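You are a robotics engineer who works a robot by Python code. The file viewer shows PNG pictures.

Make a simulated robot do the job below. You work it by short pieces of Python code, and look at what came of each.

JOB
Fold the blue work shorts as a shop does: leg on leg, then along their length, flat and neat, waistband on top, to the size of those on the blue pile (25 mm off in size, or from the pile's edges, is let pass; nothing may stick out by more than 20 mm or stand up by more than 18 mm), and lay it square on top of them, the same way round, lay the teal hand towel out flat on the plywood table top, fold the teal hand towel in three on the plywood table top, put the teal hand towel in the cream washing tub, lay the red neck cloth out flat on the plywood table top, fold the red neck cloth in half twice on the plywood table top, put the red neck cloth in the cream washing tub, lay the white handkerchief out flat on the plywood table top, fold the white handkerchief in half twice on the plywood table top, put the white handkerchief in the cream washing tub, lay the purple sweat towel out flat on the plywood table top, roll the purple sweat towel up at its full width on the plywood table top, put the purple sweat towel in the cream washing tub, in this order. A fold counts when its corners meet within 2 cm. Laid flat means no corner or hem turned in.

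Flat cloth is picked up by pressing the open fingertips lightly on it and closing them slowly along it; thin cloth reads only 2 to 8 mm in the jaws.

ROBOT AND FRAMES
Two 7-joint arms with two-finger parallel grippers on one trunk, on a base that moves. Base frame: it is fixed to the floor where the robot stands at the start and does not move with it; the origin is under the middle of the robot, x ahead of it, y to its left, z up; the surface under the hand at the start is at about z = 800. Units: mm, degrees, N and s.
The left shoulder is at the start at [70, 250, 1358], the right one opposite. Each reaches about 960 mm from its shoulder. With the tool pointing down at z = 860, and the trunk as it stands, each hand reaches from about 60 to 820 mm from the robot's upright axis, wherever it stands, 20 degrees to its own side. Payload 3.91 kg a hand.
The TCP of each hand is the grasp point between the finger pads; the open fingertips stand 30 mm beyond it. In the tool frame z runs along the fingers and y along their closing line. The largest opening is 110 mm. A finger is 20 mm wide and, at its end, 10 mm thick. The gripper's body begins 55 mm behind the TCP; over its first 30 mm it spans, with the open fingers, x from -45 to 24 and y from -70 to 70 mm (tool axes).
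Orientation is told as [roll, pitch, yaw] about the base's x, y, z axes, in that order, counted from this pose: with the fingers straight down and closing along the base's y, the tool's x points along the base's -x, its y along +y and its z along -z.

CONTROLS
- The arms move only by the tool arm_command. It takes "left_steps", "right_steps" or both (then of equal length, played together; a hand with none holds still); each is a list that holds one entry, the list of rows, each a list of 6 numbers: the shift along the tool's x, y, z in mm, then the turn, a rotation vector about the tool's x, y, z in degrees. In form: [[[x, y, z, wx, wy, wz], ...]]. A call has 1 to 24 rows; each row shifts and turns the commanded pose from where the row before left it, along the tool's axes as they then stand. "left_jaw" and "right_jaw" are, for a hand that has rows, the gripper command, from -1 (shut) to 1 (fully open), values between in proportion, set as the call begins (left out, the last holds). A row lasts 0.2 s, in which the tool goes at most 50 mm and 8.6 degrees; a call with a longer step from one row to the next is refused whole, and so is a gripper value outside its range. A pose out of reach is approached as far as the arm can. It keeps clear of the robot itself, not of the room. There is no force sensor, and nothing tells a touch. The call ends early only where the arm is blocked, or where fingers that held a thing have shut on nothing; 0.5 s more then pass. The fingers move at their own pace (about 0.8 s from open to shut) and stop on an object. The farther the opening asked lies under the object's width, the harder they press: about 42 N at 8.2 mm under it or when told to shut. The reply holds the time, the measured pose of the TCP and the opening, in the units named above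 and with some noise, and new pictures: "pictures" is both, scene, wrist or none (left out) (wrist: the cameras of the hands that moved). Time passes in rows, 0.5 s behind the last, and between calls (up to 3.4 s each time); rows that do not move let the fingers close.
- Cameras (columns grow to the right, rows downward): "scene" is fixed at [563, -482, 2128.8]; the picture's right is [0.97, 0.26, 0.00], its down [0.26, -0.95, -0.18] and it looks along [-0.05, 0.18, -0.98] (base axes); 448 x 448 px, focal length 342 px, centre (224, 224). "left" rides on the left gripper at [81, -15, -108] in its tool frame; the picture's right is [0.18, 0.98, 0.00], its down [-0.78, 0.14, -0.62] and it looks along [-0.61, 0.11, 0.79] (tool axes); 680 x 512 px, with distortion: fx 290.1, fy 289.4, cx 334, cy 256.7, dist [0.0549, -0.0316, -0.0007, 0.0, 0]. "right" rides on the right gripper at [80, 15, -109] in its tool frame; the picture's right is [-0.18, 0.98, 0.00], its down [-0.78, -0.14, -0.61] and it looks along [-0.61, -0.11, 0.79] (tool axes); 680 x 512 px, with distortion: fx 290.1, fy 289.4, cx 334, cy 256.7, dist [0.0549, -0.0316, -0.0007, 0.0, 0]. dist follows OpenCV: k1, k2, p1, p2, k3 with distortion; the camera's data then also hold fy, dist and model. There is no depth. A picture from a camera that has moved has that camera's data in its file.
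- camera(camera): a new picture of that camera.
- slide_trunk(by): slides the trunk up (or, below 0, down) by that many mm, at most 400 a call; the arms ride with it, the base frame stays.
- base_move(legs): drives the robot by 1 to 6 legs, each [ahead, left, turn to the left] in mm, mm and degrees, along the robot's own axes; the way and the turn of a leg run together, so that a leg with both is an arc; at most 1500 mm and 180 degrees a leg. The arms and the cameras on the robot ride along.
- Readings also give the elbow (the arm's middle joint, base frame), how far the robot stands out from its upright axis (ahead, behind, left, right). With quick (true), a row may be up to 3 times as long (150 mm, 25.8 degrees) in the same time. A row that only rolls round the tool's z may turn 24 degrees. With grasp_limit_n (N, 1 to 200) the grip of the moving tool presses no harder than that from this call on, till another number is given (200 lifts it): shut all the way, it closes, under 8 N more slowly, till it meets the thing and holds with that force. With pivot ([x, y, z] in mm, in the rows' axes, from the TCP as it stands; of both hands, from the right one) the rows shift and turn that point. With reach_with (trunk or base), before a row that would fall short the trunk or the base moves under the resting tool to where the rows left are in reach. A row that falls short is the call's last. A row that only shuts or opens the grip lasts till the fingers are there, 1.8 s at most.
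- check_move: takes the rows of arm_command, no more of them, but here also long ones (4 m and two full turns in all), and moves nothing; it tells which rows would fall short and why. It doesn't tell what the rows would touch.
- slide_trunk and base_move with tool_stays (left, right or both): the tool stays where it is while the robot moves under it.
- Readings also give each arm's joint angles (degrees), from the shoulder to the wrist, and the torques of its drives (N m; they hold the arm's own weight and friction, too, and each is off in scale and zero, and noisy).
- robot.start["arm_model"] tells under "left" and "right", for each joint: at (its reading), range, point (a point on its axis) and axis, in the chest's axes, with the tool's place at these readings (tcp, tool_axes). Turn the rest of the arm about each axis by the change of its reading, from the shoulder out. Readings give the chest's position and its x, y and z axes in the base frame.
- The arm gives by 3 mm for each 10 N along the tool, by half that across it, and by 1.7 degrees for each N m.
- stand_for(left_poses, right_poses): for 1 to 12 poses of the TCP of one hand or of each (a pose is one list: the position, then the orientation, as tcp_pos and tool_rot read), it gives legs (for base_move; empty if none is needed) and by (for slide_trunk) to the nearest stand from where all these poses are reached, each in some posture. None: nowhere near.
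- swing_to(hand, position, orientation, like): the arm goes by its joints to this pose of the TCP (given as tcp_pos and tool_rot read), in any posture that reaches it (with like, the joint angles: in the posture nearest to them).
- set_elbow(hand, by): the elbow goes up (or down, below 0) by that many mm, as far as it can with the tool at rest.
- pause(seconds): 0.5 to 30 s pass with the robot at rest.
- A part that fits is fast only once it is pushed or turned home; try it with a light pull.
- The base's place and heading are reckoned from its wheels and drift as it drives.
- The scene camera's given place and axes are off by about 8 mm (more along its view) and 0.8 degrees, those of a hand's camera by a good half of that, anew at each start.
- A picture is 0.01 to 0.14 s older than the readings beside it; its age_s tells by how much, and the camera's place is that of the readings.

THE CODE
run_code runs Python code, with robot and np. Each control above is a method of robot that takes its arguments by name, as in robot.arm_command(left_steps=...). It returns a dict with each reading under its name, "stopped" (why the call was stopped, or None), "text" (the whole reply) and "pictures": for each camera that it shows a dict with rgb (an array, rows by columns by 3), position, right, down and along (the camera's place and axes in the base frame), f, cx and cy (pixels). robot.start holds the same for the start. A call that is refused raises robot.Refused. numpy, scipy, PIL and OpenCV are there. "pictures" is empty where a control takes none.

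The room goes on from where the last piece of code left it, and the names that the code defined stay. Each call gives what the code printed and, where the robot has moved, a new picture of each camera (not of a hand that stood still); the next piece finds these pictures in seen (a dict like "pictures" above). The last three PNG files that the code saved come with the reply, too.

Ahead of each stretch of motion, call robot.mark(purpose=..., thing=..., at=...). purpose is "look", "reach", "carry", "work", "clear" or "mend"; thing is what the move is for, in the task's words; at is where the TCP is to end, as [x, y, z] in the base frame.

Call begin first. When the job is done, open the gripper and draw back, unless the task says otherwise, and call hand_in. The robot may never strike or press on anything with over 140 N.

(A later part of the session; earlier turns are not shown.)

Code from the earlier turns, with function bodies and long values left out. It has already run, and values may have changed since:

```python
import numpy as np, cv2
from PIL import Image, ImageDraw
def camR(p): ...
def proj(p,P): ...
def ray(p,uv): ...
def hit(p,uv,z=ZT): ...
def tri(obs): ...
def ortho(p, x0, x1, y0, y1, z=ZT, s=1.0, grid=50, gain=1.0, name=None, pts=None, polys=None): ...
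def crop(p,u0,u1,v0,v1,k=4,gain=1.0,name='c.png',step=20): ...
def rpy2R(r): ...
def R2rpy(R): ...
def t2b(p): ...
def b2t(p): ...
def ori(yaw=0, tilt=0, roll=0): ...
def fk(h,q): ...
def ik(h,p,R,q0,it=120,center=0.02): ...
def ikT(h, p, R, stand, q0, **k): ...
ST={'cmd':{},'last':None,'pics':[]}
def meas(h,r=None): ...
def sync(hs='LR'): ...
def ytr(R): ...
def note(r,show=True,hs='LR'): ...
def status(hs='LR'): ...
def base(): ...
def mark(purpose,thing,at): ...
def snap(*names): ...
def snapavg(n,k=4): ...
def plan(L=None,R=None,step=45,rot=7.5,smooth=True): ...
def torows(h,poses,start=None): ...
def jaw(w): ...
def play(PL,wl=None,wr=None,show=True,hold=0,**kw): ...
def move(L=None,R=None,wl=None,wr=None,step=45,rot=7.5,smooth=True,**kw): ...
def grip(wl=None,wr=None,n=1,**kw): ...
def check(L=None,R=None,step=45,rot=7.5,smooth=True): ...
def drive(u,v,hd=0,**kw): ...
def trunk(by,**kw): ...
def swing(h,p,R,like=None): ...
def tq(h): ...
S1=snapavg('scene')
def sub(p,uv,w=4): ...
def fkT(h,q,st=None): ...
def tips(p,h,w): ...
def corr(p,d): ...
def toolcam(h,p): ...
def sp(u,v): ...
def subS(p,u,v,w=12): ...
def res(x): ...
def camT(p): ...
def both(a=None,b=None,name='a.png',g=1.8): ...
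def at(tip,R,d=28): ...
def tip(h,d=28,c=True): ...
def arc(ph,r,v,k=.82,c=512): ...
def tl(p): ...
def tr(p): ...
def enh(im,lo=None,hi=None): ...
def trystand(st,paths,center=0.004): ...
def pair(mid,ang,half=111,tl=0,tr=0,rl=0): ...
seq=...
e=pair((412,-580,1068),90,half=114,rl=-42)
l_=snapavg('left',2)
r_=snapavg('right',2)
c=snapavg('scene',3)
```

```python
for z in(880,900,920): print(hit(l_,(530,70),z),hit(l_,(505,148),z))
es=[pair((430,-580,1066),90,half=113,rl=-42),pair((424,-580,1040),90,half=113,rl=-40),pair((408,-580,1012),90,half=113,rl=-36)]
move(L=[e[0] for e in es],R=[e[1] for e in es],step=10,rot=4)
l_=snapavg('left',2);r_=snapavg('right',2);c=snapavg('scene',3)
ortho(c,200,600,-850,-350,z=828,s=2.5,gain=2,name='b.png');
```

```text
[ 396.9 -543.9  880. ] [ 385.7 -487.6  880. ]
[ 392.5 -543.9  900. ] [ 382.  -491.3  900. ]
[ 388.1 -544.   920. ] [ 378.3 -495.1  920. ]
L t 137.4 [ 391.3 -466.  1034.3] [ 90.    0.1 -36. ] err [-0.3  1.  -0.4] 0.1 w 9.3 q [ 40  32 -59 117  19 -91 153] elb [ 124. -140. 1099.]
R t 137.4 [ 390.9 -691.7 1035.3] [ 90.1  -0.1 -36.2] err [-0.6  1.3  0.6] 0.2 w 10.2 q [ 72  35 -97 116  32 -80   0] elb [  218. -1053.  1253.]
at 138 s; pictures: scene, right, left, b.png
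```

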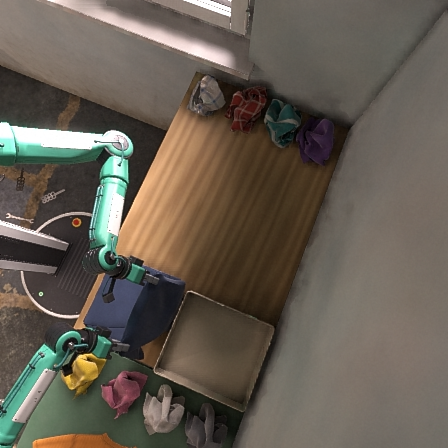

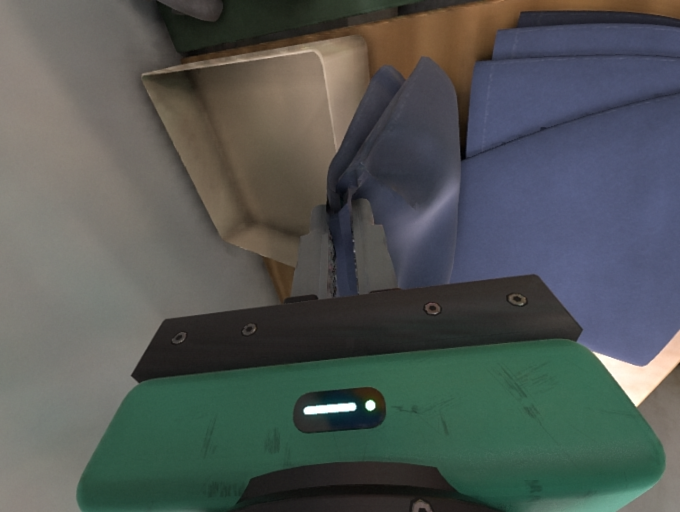

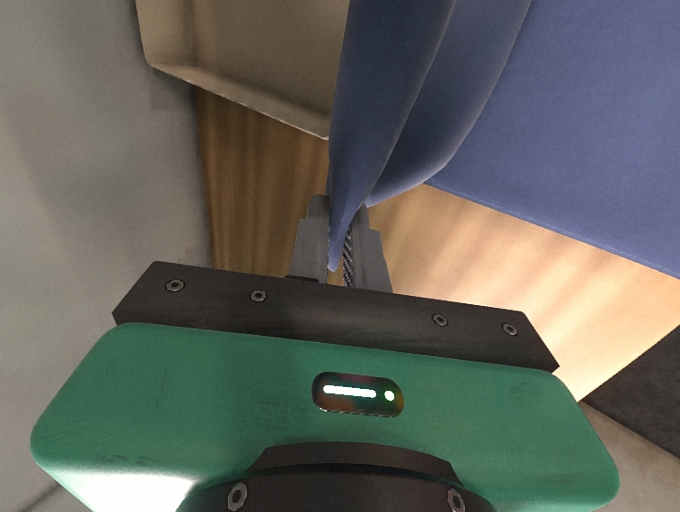

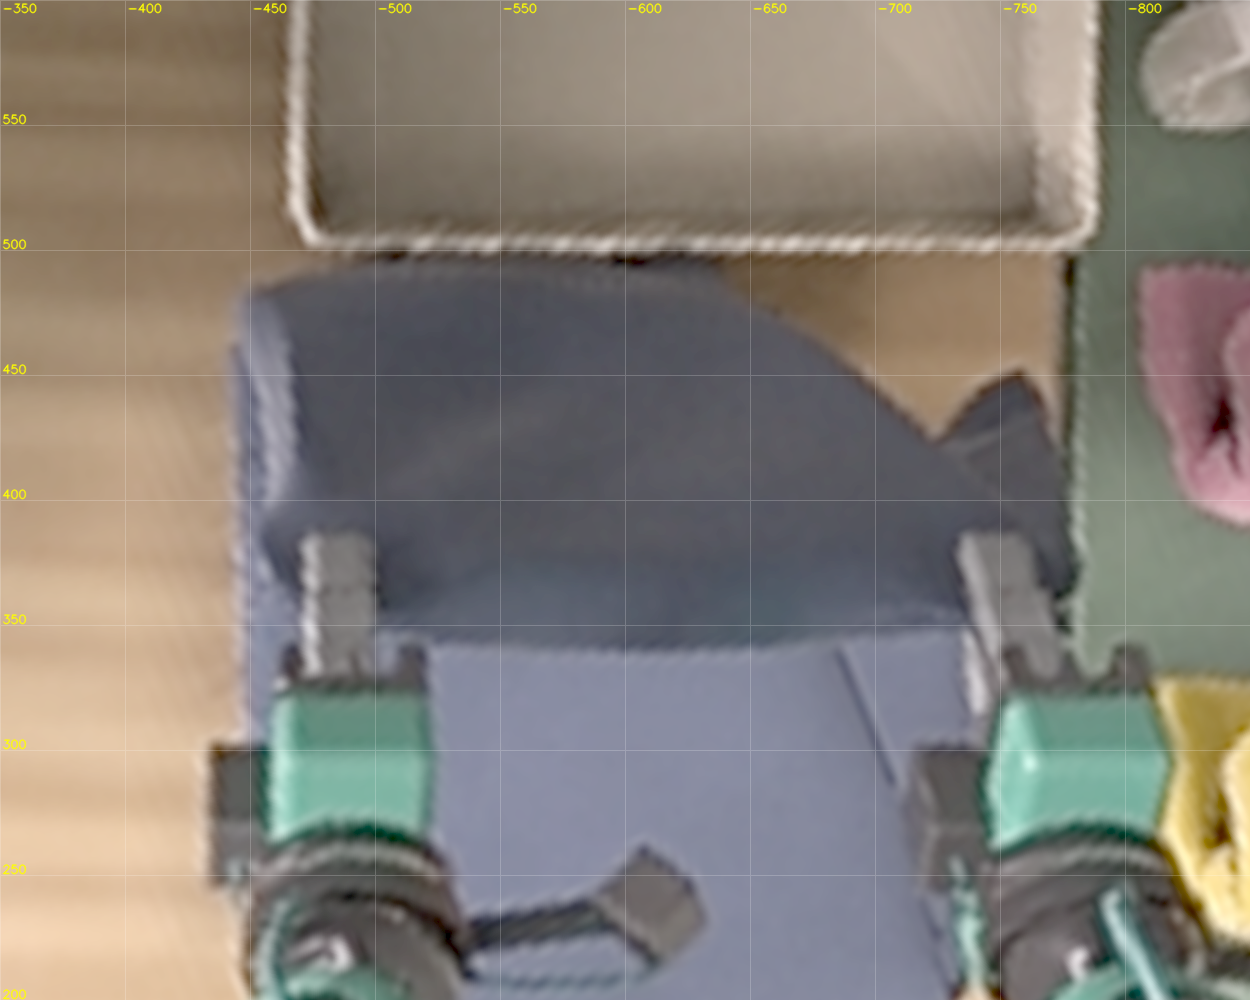

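```python
c=snapavg('scene',10)
im=crop(c,110,200,255,375,k=10,name=None,step=0);Image.fromarray(enh(im,25,90)).save('a.png')
crop(r_,300,520,40,300,k=4,gain=2,name='b.png');
```

```text
at 138 s; pictures: a.png, b.png
```

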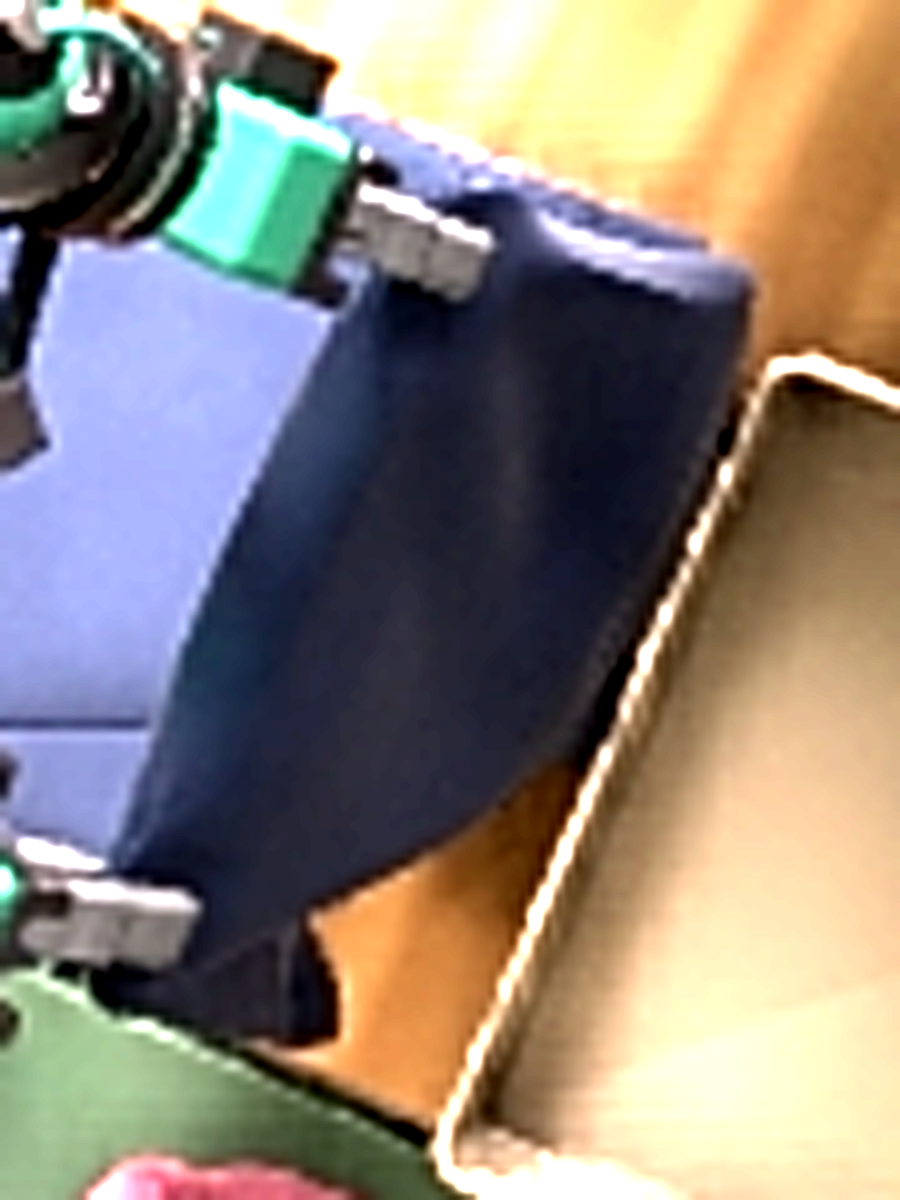

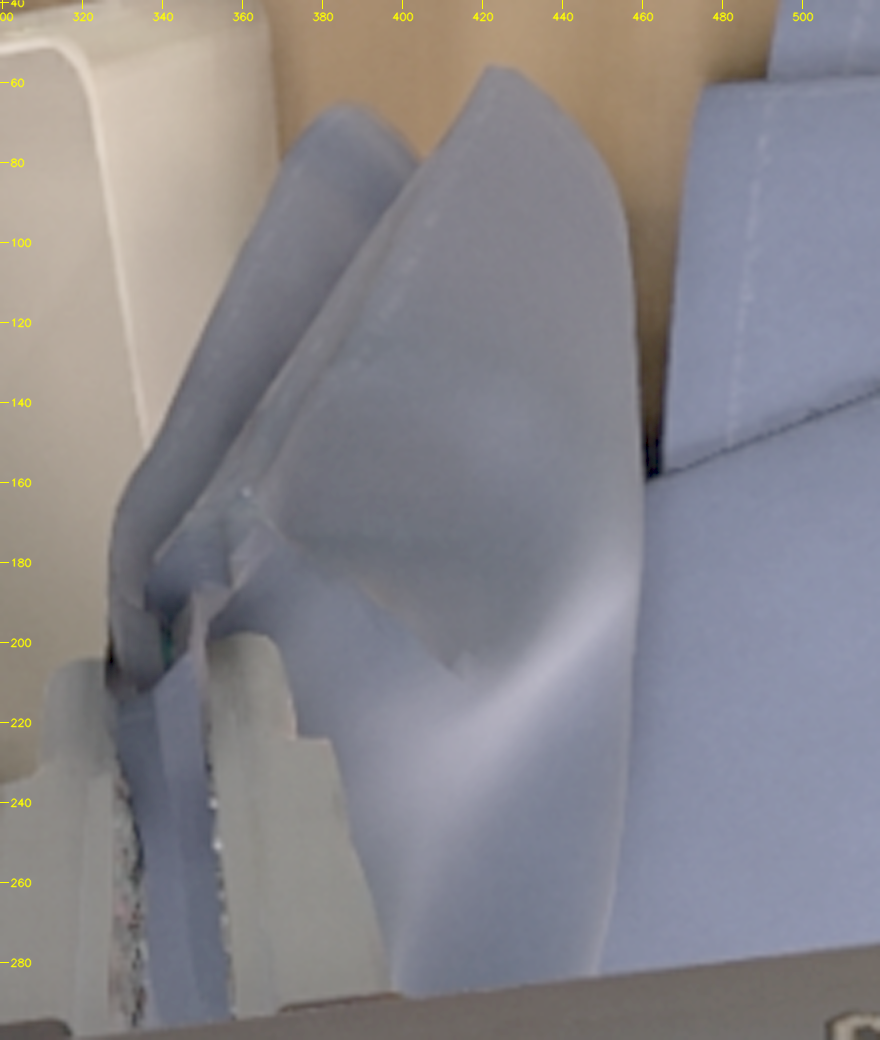

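```python
es=[pair((u,-580,z),90,half=112,rl=r) for u,z,r in[(373,988,-34),(342,954,-30),(313,919,-24),(291,890,-18),(277,870,-13),(271,862,-10)]]
play({'L':[e[0] for e in es],'R':[e[1] for e in es]})
l_=snapavg('left',2);r_=snapavg('right',2);c=snapavg('scene',4)
ortho(c,150,550,-850,-350,z=835,s=2.5,gain=1.8,name='b.png');
```

```text
L t 139.8 [ 265.8 -466.7  890.4] [90.  -0.2 -9.9] err [-0.3  1.3  0.8] 0.2 w 9.0 q [ 28  33 -63 114  31 -91 155] elb [  64. -135. 1058.]
R t 139.8 [ 265.9 -690.8  889.9] [90.2 -0.1 -9.9] err [-0.2  1.2  0.3] 0.2 w 10.2 q [  60   34 -102  113   45  -75   -1] elb [  193. -1045.  1183.]
at 140 s; pictures: scene, right, left, b.png
```

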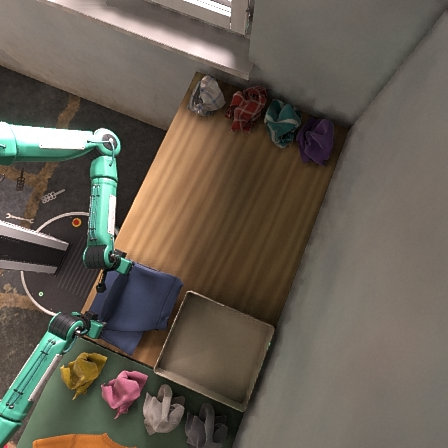

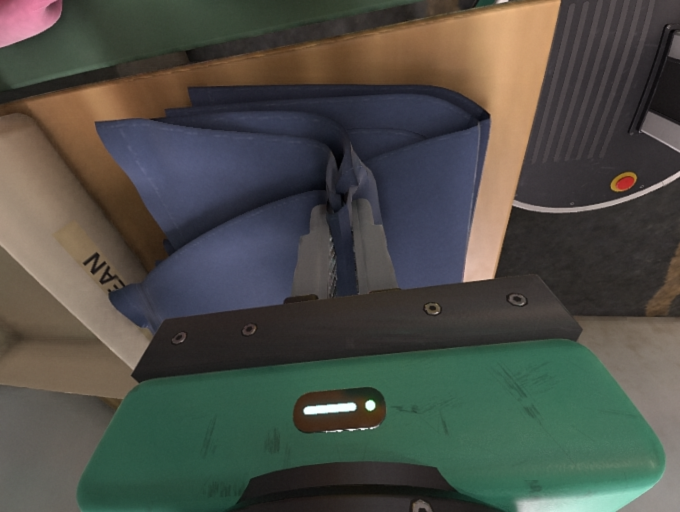

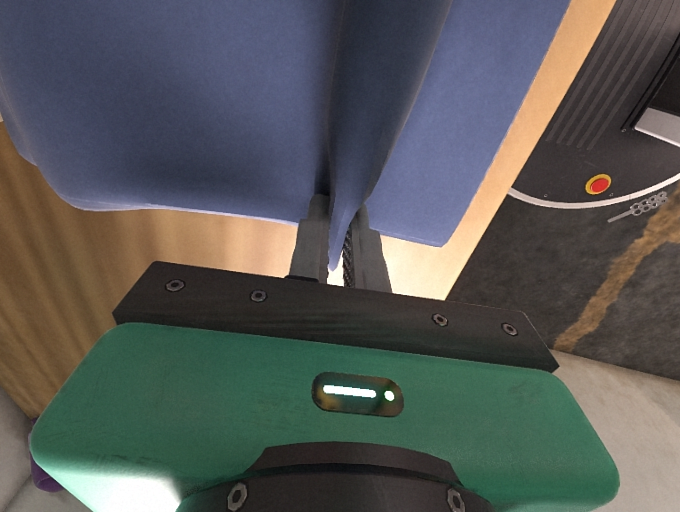

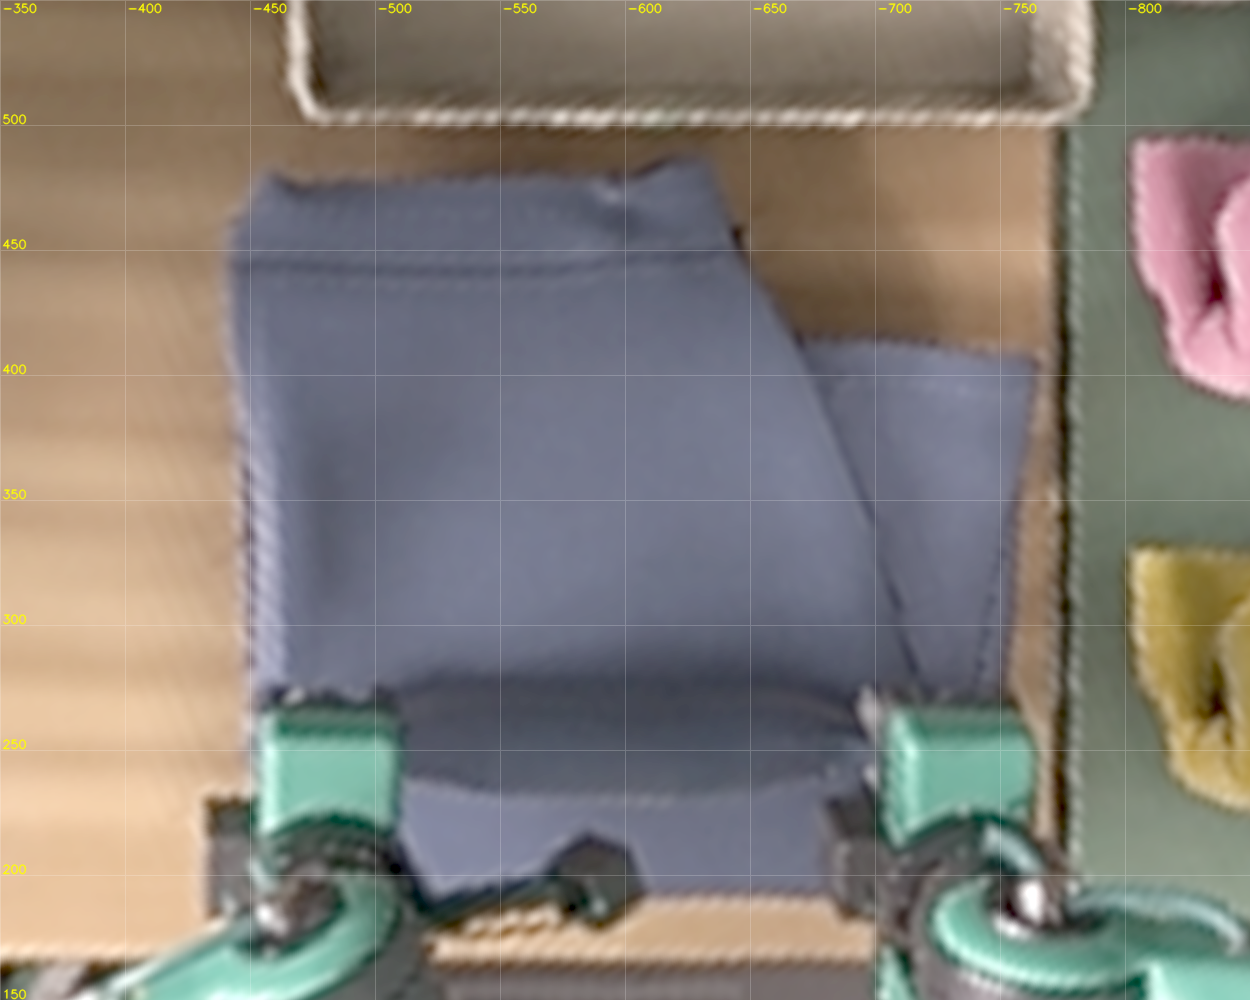

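```python
es=[pair((u,-580,z),90,half=111,rl=r) for u,z,r in[(258,854,-6),(249,848,-2),(247,842,0)]]
play({'L':[e[0] for e in es],'R':[e[1] for e in es]})
mark('clear','blue work shorts',(225,-470,930))
es=[pair((u,-580,z),90,half=111,rl=0) for u,z in[(239,842),(231,842),(226,843)]]
play({'L':[e[0] for e in es],'R':[e[1] for e in es]},wl=56,wr=56)
both()
```

```text
L t 141.0 [ 247.4 -468.3  873.1] [90.1 -0.2 -0.4] err [0.4 0.7 3.1] 0.5 w 9.3 q [ 28  32 -62 110  39 -94 153] elb [  62. -144. 1052.]
R t 141.0 [ 248.7 -689.5  873.9] [90.   0.4 -0.5] err [1.7 1.5 3.9] 0.6 w 10.2 q [  59   33 -101  109   54  -74   -6] elb [  191. -1040.  1176.]
L t 142.1 [ 226.  -467.3  871.9] [90.1 -0.  -0.4] err [0.  1.7 0.9] 0.4 w 55.7 q [ 26  33 -64 113  38 -94 155] elb [  54. -137. 1051.]
R t 142.1 [ 226.1 -689.9  871.8] [89.9  0.  -0.3] err [0.1 1.1 0.8] 0.3 w 55.7 q [  59   33 -103  112   53  -74   -2] elb [  190. -1042.  1174.]
at 142 s; pictures: scene, right, left, a.png
```

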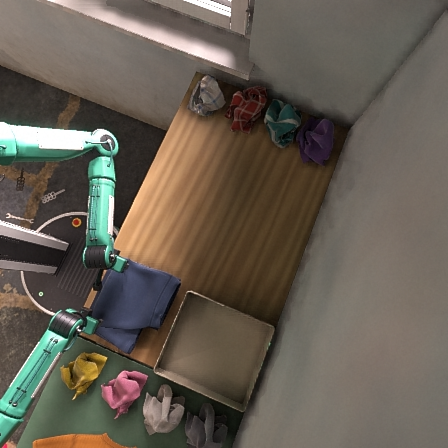

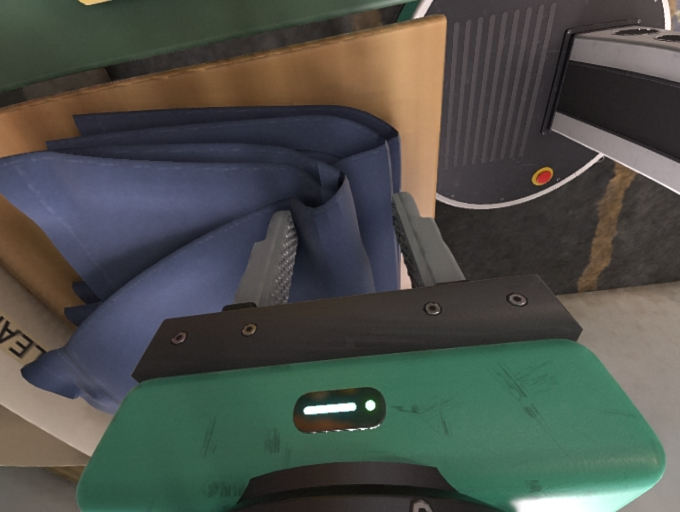

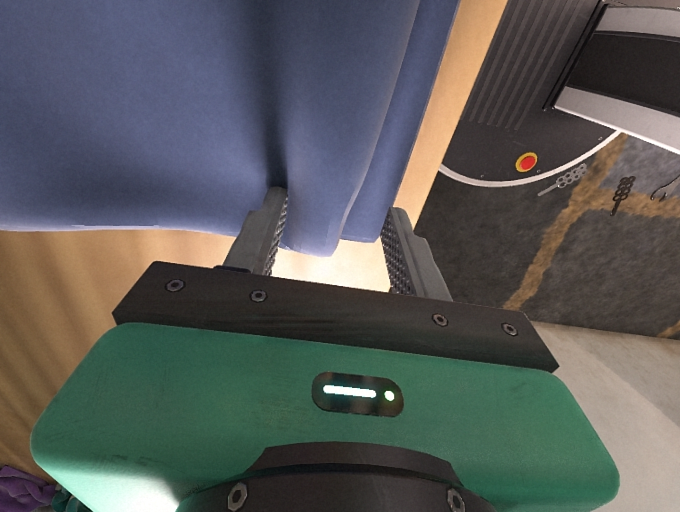

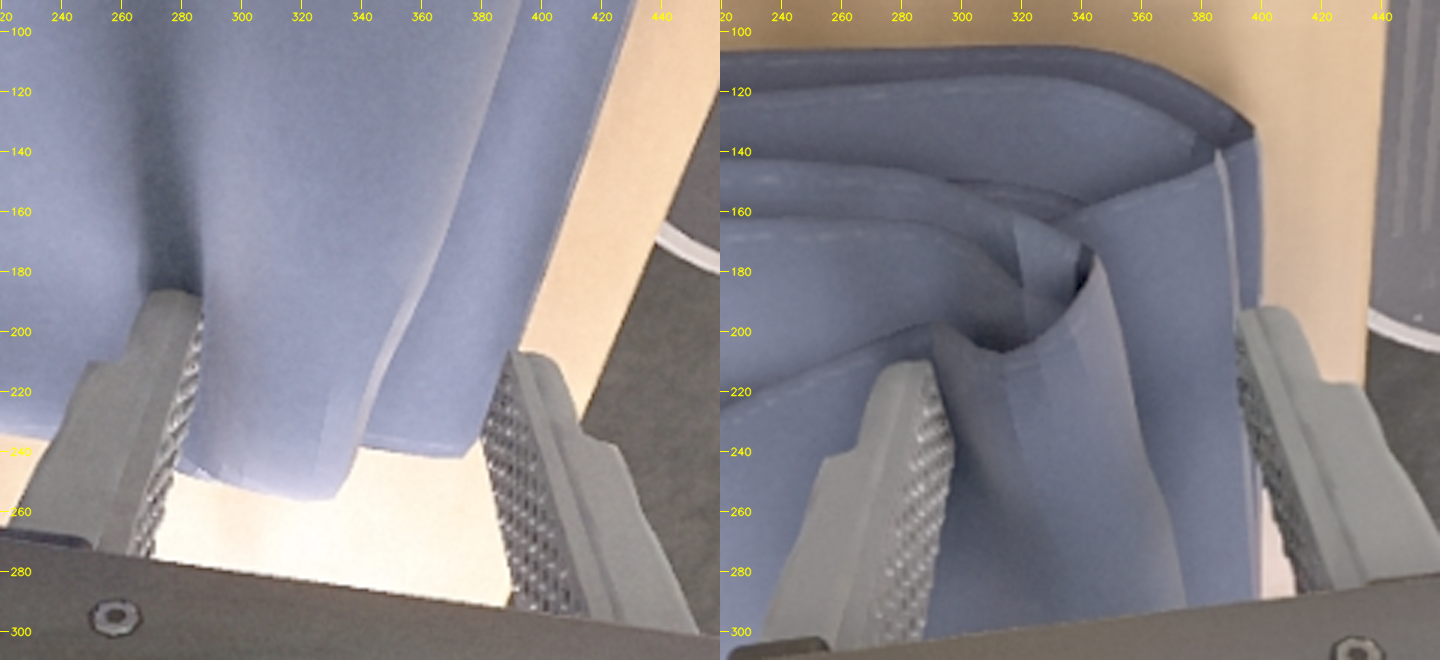

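```python
mark('work','blue work shorts',(222,-505,872))
Lw=[at((220,-469,875),ori(88,0)),at((195,-485,905),ori(45,4)),at((180,-500,915),ori(0,10))]
Rw=[at((220,-691,875),ori(88,0)),at((195,-690,905),ori(45,4)),at((180,-680,915),ori(0,10))]
check(L=Lw,R=Rw,rot=8.4)
move(L=Lw,R=Rw,step=[16,40,40],rot=8.4,wl=70,wr=70)
l_=snapavg('left',2);r_=snapavg('right',2);c=snapavg('scene',4)
ortho(c,150,550,-850,-350,z=835,s=2.5,gain=1.8,name='b.png');
```

```text
12 rows: every row is in reach
L t 145.4 [ 174.4 -499.1  942.6] [-0.2 10.1  0.1] err [-0.7  0.9  0. ] 0.2 w 69.8 q [ 45  35 -88 129  36 -95  91] elb [ 134. -129. 1116.]
R t 145.4 [ 175.  -679.7  943.2] [-0.2  9.8  0.2] err [-0.1  0.3  0.6] 0.3 w 69.8 q [ 43  34 -86 129  36 -96  90] elb [  131. -1050.  1109.]
at 145 s; pictures: scene, right, left, b.png
```

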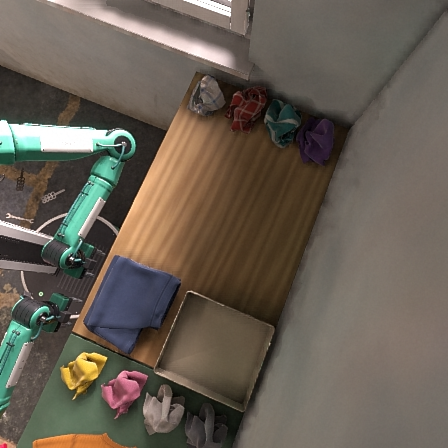

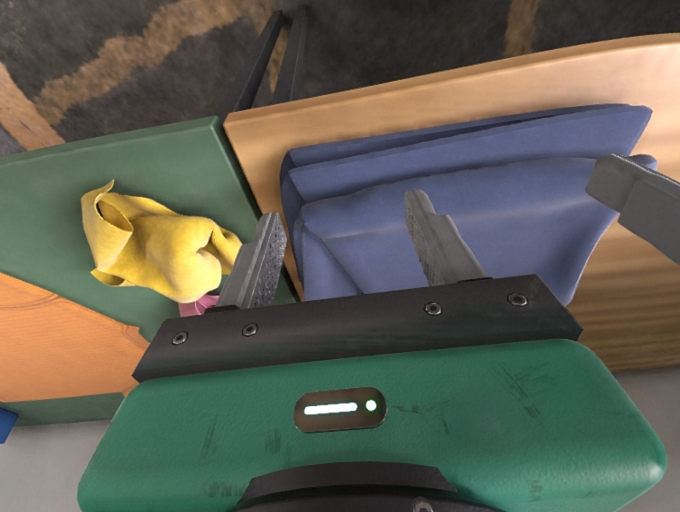

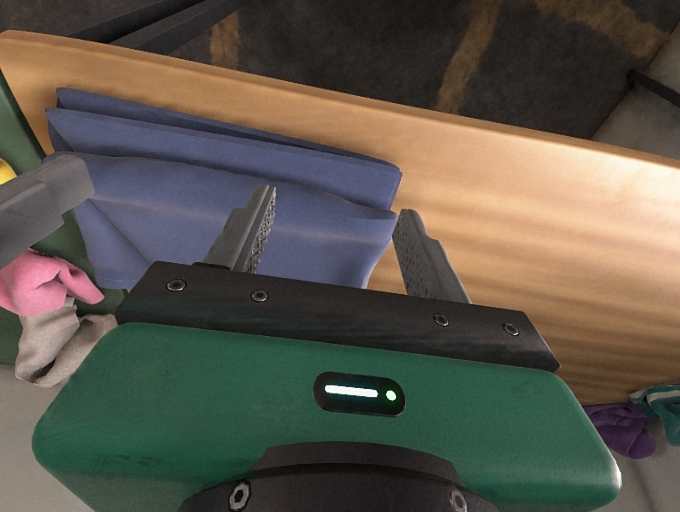

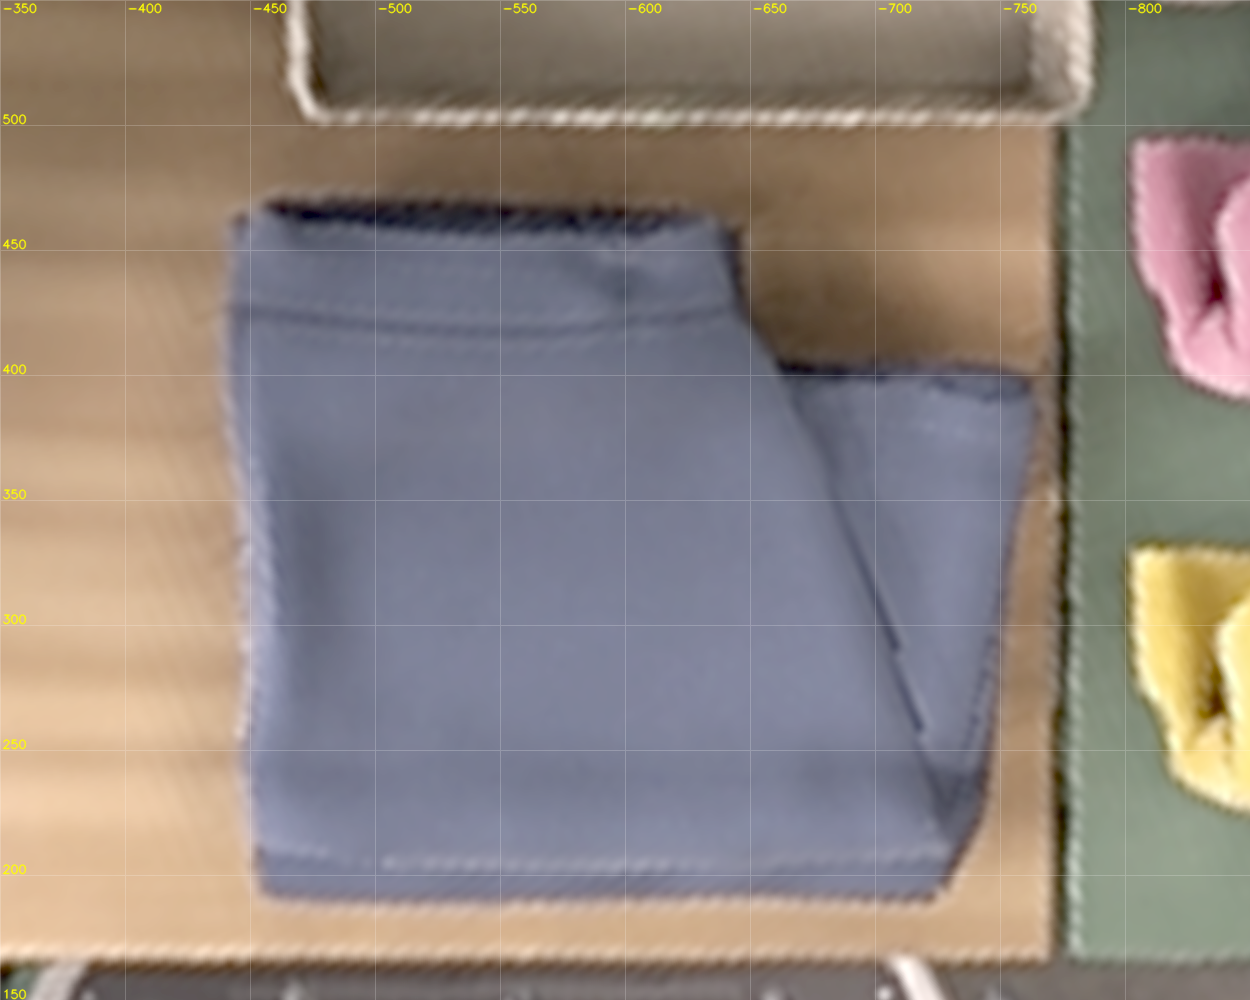

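```python
move(L=[at((228,-502,885),ori(0,3)),at((230,-502,860),ori(0,0)),at((226,-502,841),ori(0,0))],R=[at((232,-674,885),ori(0,3)),at((234,-674,860),ori(0,0)),at((230,-674,841),ori(0,0))],step=[30,15,7])
both()
move(L=[at((226,-502,875),ori(0,0)),at((300,-470,905),ori(0,15))],R=[at((230,-674,875),ori(0,0)),at((300,-660,905),ori(0,15))],step=[20,40])
l_=snapavg('left',2);r_=snapavg('right',2);c=snapavg('scene',4)
ortho(c,150,550,-850,-350,z=835,s=2.5,gain=1.8,name='b.png');
```

```text
L t 147.2 [ 225.7 -502.1  874.9] [-0.3 -0.   0.1] err [-0.3 -0.1  5.9] 0.3 w 69.4 q [ 45  32 -85 111  47 -86  79] elb [ 140. -144. 1109.]
R t 147.2 [ 229.2 -672.4  872.7] [-0.1  0.2  0.6] err [-0.8  1.6  3.7] 0.6 w 69.8 q [ 42  31 -83 110  46 -86  78] elb [  135. -1031.  1098.]
L t 149.2 [ 292.6 -469.   931.3] [-0.2 14.9  0.1] err [-0.1  1.  -0.7] 0.2 w 69.8 q [ 50  38 -84 116  39 -84  79] elb [ 147. -112. 1147.]
R t 149.2 [ 292.6 -659.8  932. ] [-0.2 14.9 -0.3] err [-0.1  0.2 -0. ] 0.4 w 69.8 q [ 48  30 -82 113  37 -89  81] elb [  165. -1022.  1122.]
at 149 s; pictures: scene, right, left, a.png, b.png
```

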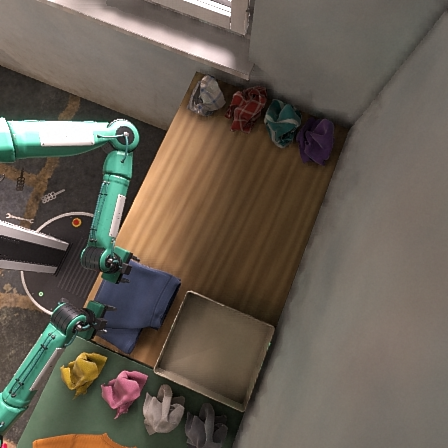

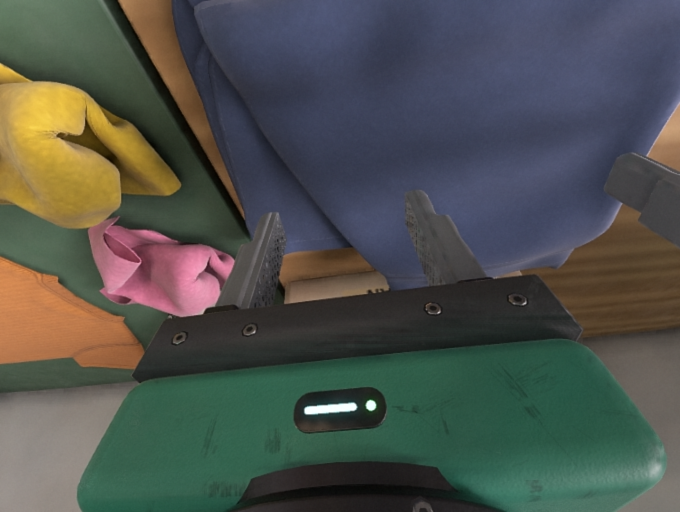

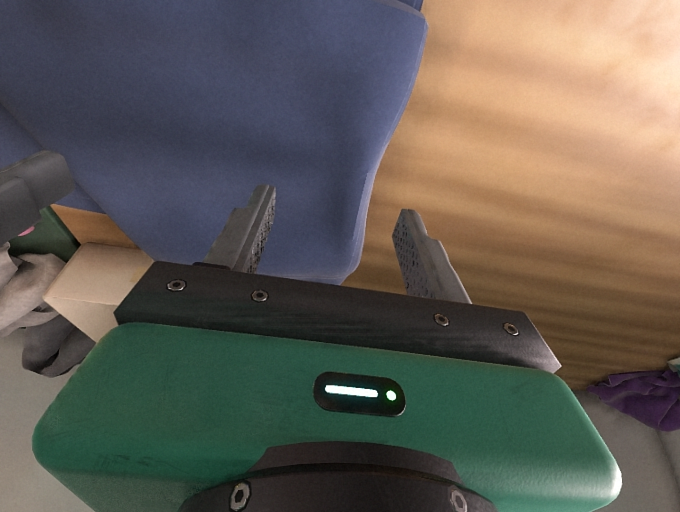

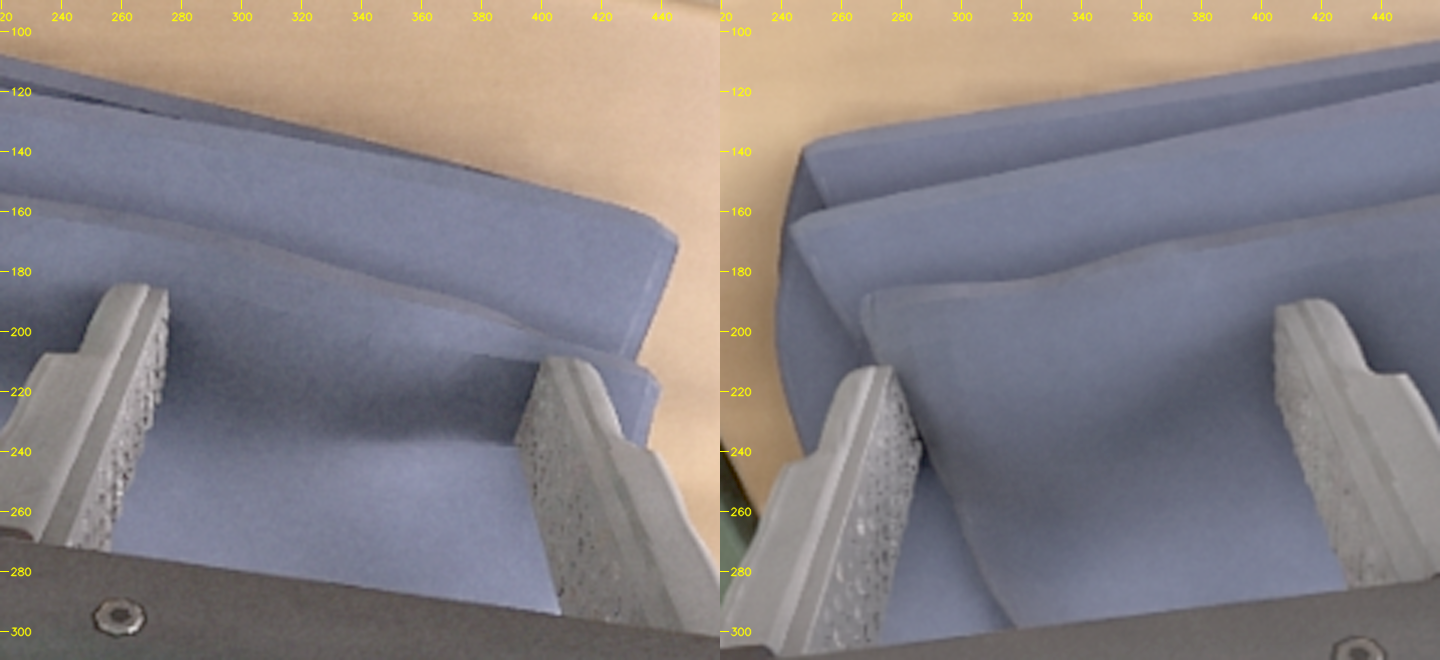

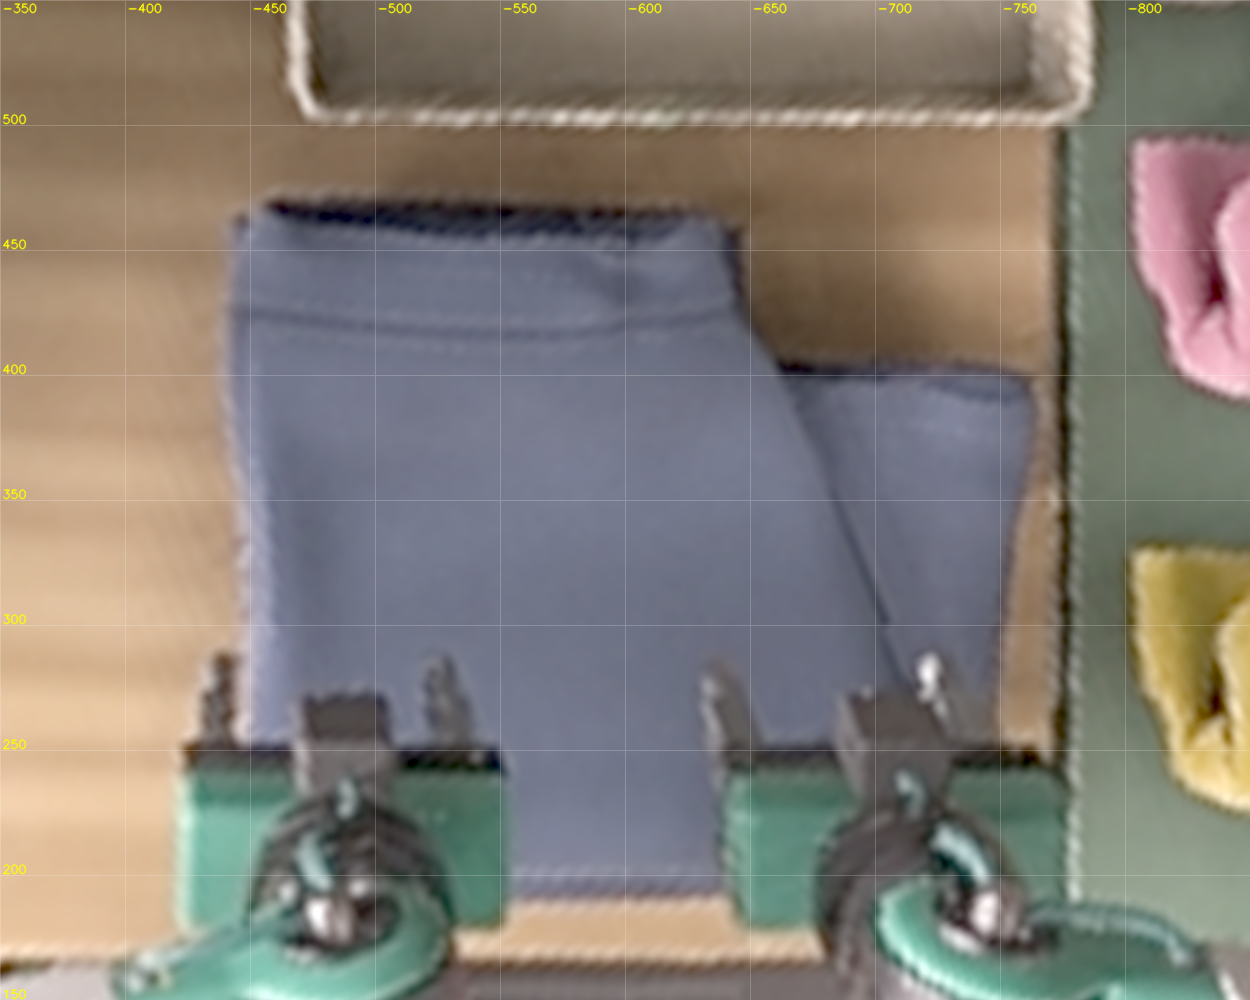

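```python
def snapf(n,k=12):
    L=[camT(robot.camera(camera=n)['pictures'][n]) for i in range(k)]
    q=dict(L[0]);q['f32']=np.mean([l['rgb'] for l in L],0).astype(np.float32);q['rgb']=q['f32'].round().astype(np.uint8)
    for a in('position','right','down','along'): q[a]=np.mean([l[a] for l in L],0)
    q['name']=n;q['t']=ST['last']['t'];ST[n]=q;ST['pics'].append(q);return q
def warp(p,x0,x1,y0,y1,z,s,img):
    H=int((x1-x0)*s);W=int((y1-y0)*s);X=x1-(np.arange(H)+.5)/s;Y=y1-(np.arange(W)+.5)/s
    P=np.stack([np.repeat(X[:,None],W,1),np.repeat(Y[None],H,0),np.full((H,W),float(z))],-1)
    uv=proj(p,P).astype(np.float32);return cv2.remap(img,uv[...,0],uv[...,1],cv2.INTER_LINEAR)
def sweep(a,b,box,zs,s=1.,win=7,dus=(0,),hp=3):
    ga=[np.log(p.get('f32',p['rgb'].astype(np.float32)).mean(2)+5) for p in(a,b)]
    best=None
    for du in dus:
        C=[]
        for z in zs:
            A=warp(a,*box,z,s,ga[0]);B=warp(b,box[0]+du,box[1]+du,box[2],box[3],z,s,ga[1])
            A=cv2.GaussianBlur(A,(0,0),.8)-cv2.GaussianBlur(A,(0,0),hp);B=cv2.GaussianBlur(B,(0,0),.8)-cv2.GaussianBlur(B,(0,0),hp)
            A=np.clip(A,-.02,.02);B=np.clip(B,-.02,.02)
            g=lambda x:cv2.GaussianBlur(x,(0,0),win)
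            C.append(g(A*B)/np.sqrt(g(A*A)*g(B*B)+1e-12))
        C=np.array(C);sc=C.max(0).mean()
        if best is None or sc>best[0]: best=(sc,du,C)
    sc,du,C=best;print('score',round(float(sc),3),'du',du);return np.array(zs)[C.argmax(0)],C.max(0)
l_=snapf('left');r_=snapf('right')
box=(190,480,-780,-420)
Z,Q=sweep(l_,r_,box,np.arange(825,885,1.),dus=range(-8,9,1))
im=cv2.applyColorMap(np.clip((Z-825)*255/60,0,255).astype(np.uint8),cv2.COLORMAP_TURBO)[...,::-1].copy();im[Q<.3]=0
im=cv2.resize(im,None,fx=3,fy=3,interpolation=cv2.INTER_NEAREST)
for i in range(10,290,20):
    for j in range(10,360,20):
        if Q[i,j]>.3: cv2.putText(im,str(int(Z[i,j]-800)),(j*3-10,i*3+4),0,.45,(0,0,0),1,cv2.LINE_AA)
Image.fromarray(im).save('a.png')
Image.fromarray(np.hstack([ortho(l_,*box,z=850,s=2,gain=1.3),ortho(r_,*box,z=850,s=2,gain=1.3)])).save('b.png')
```

```text
score 0.304 du -1
at 149 s; pictures: a.png, b.png
```

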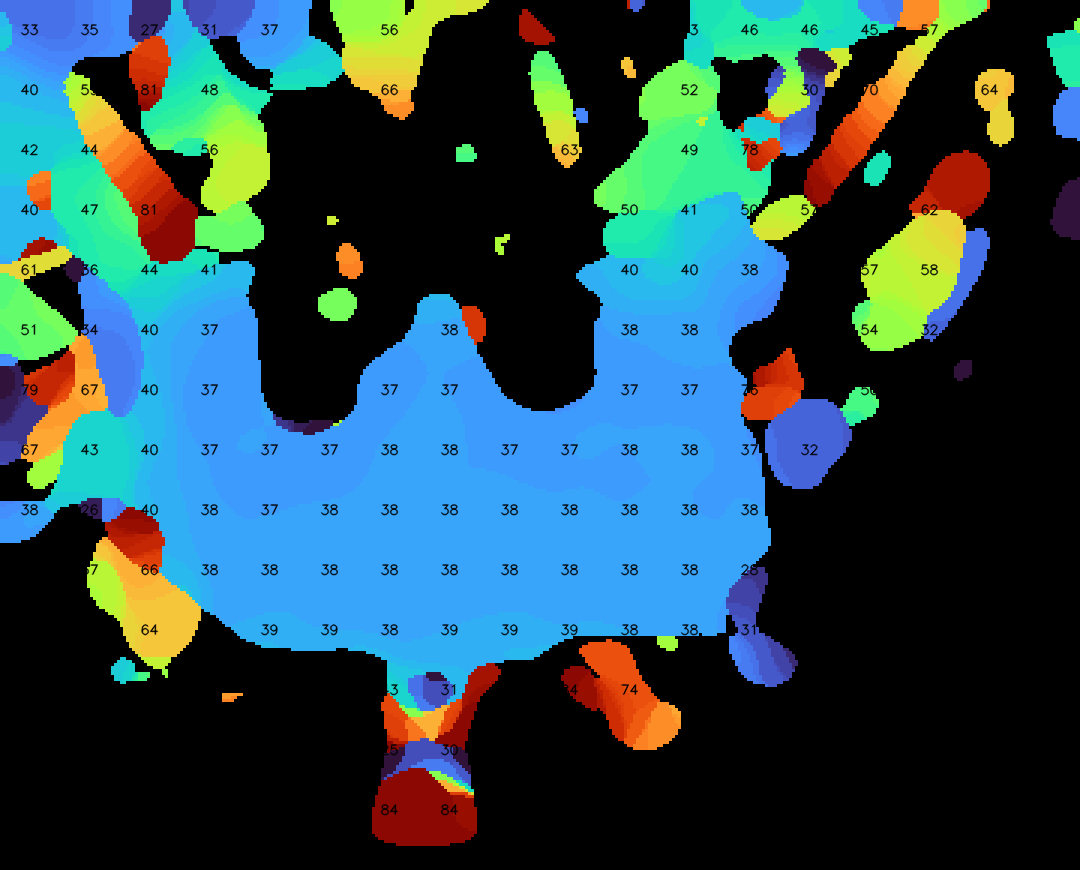

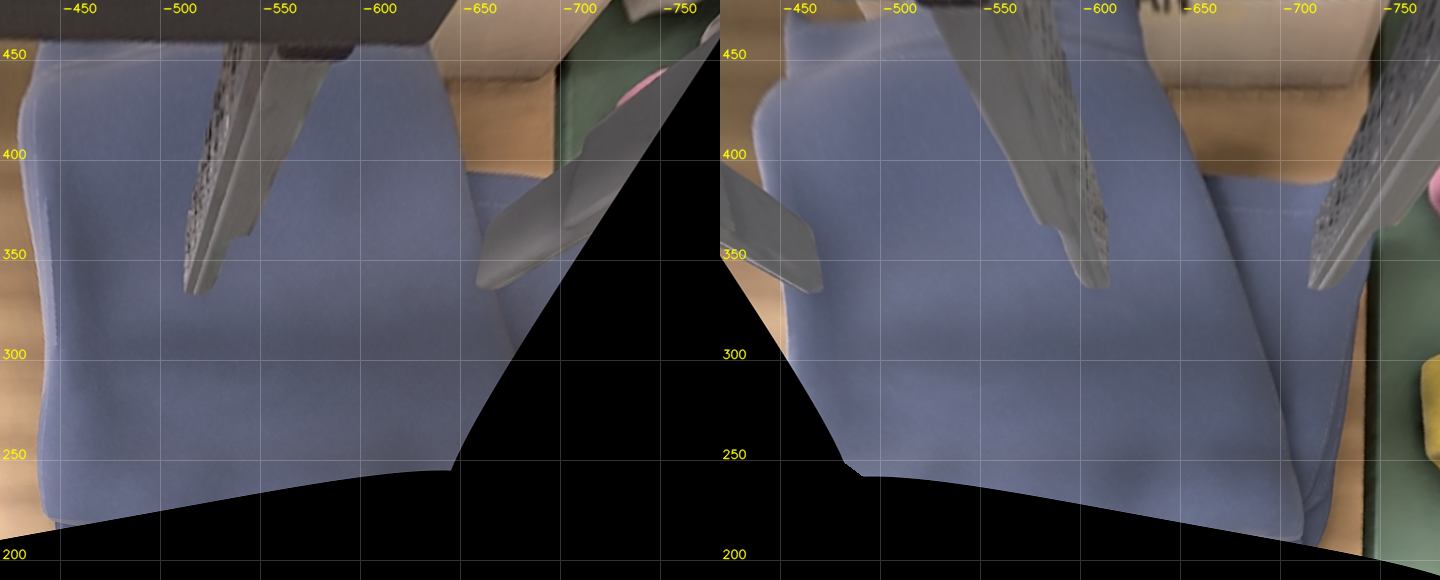

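```python
mark('work','blue work shorts',(440,-470,870))
move(L=[at((440,-455,915),ori(0,0))],R=[at((440,-625,915),ori(0,0))],wl=30,wr=30)
l_=snapf('left');r_=snapf('right')
def hmap(a,b,box,z0,z1,name='a.png',dus=range(-6,7,2),win=5,k=4,thr=.35,stepn=15):
    Z,Q=sweep(a,b,box,np.arange(z0,z1,1.),dus=dus,win=win)
    im=cv2.applyColorMap(np.clip((Z-z0)*255/(z1-z0),0,255).astype(np.uint8),cv2.COLORMAP_TURBO)[...,::-1].copy();im[Q<thr]=0
    im=cv2.resize(im,None,fx=k,fy=k,interpolation=cv2.INTER_NEAREST)
    for i in range(stepn//2,Z.shape[0],stepn):
        for j in range(stepn//2,Z.shape[1],stepn):
            if Q[i,j]>thr: cv2.putText(im,str(int(Z[i,j]-800)),(j*k-10,i*k+4),0,.45,(0,0,0),1,cv2.LINE_AA)
    for x in range(int(np.ceil(box[0]/50)*50),box[1],50): cv2.putText(im,str(x),(2,(box[1]-x)*k),0,.5,(255,255,255),1,cv2.LINE_AA)
    for y in range(int(np.ceil(box[2]/50)*50),box[3],50): cv2.putText(im,str(y),((box[3]-y)*k,12),0,.5,(255,255,255),1,cv2.LINE_AA)
    Image.fromarray(im).save(name);return Z,Q
box=(330,500,-700,-410)
hmap(l_,r_,box,820,880)
Image.fromarray(np.vstack([ortho(l_,*box,z=850,s=3.5,gain=1.5),ortho(r_,*box,z=850,s=3.5,gain=1.5)])).save('b.png')
```

```text
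L t 151.2 [ 440.6 -453.9  941.8] [-0.1 -0.2  0. ] err [ 0.6  1.1 -1.2] 0.2 w 29.8 q [ 60  28 -78  84  64 -85  54] elb [ 207. -166. 1178.]
R t 151.2 [ 439.3 -624.4  943.1] [ 0.1  0.  -0.1] err [-0.7  0.6  0.1] 0.1 w 29.8 q [ 58  16 -75  79  59 -88  59] elb [ 230. -932. 1156.]
score 0.441 du 0
at 151 s; pictures: scene, right, left, a.png, b.png
```

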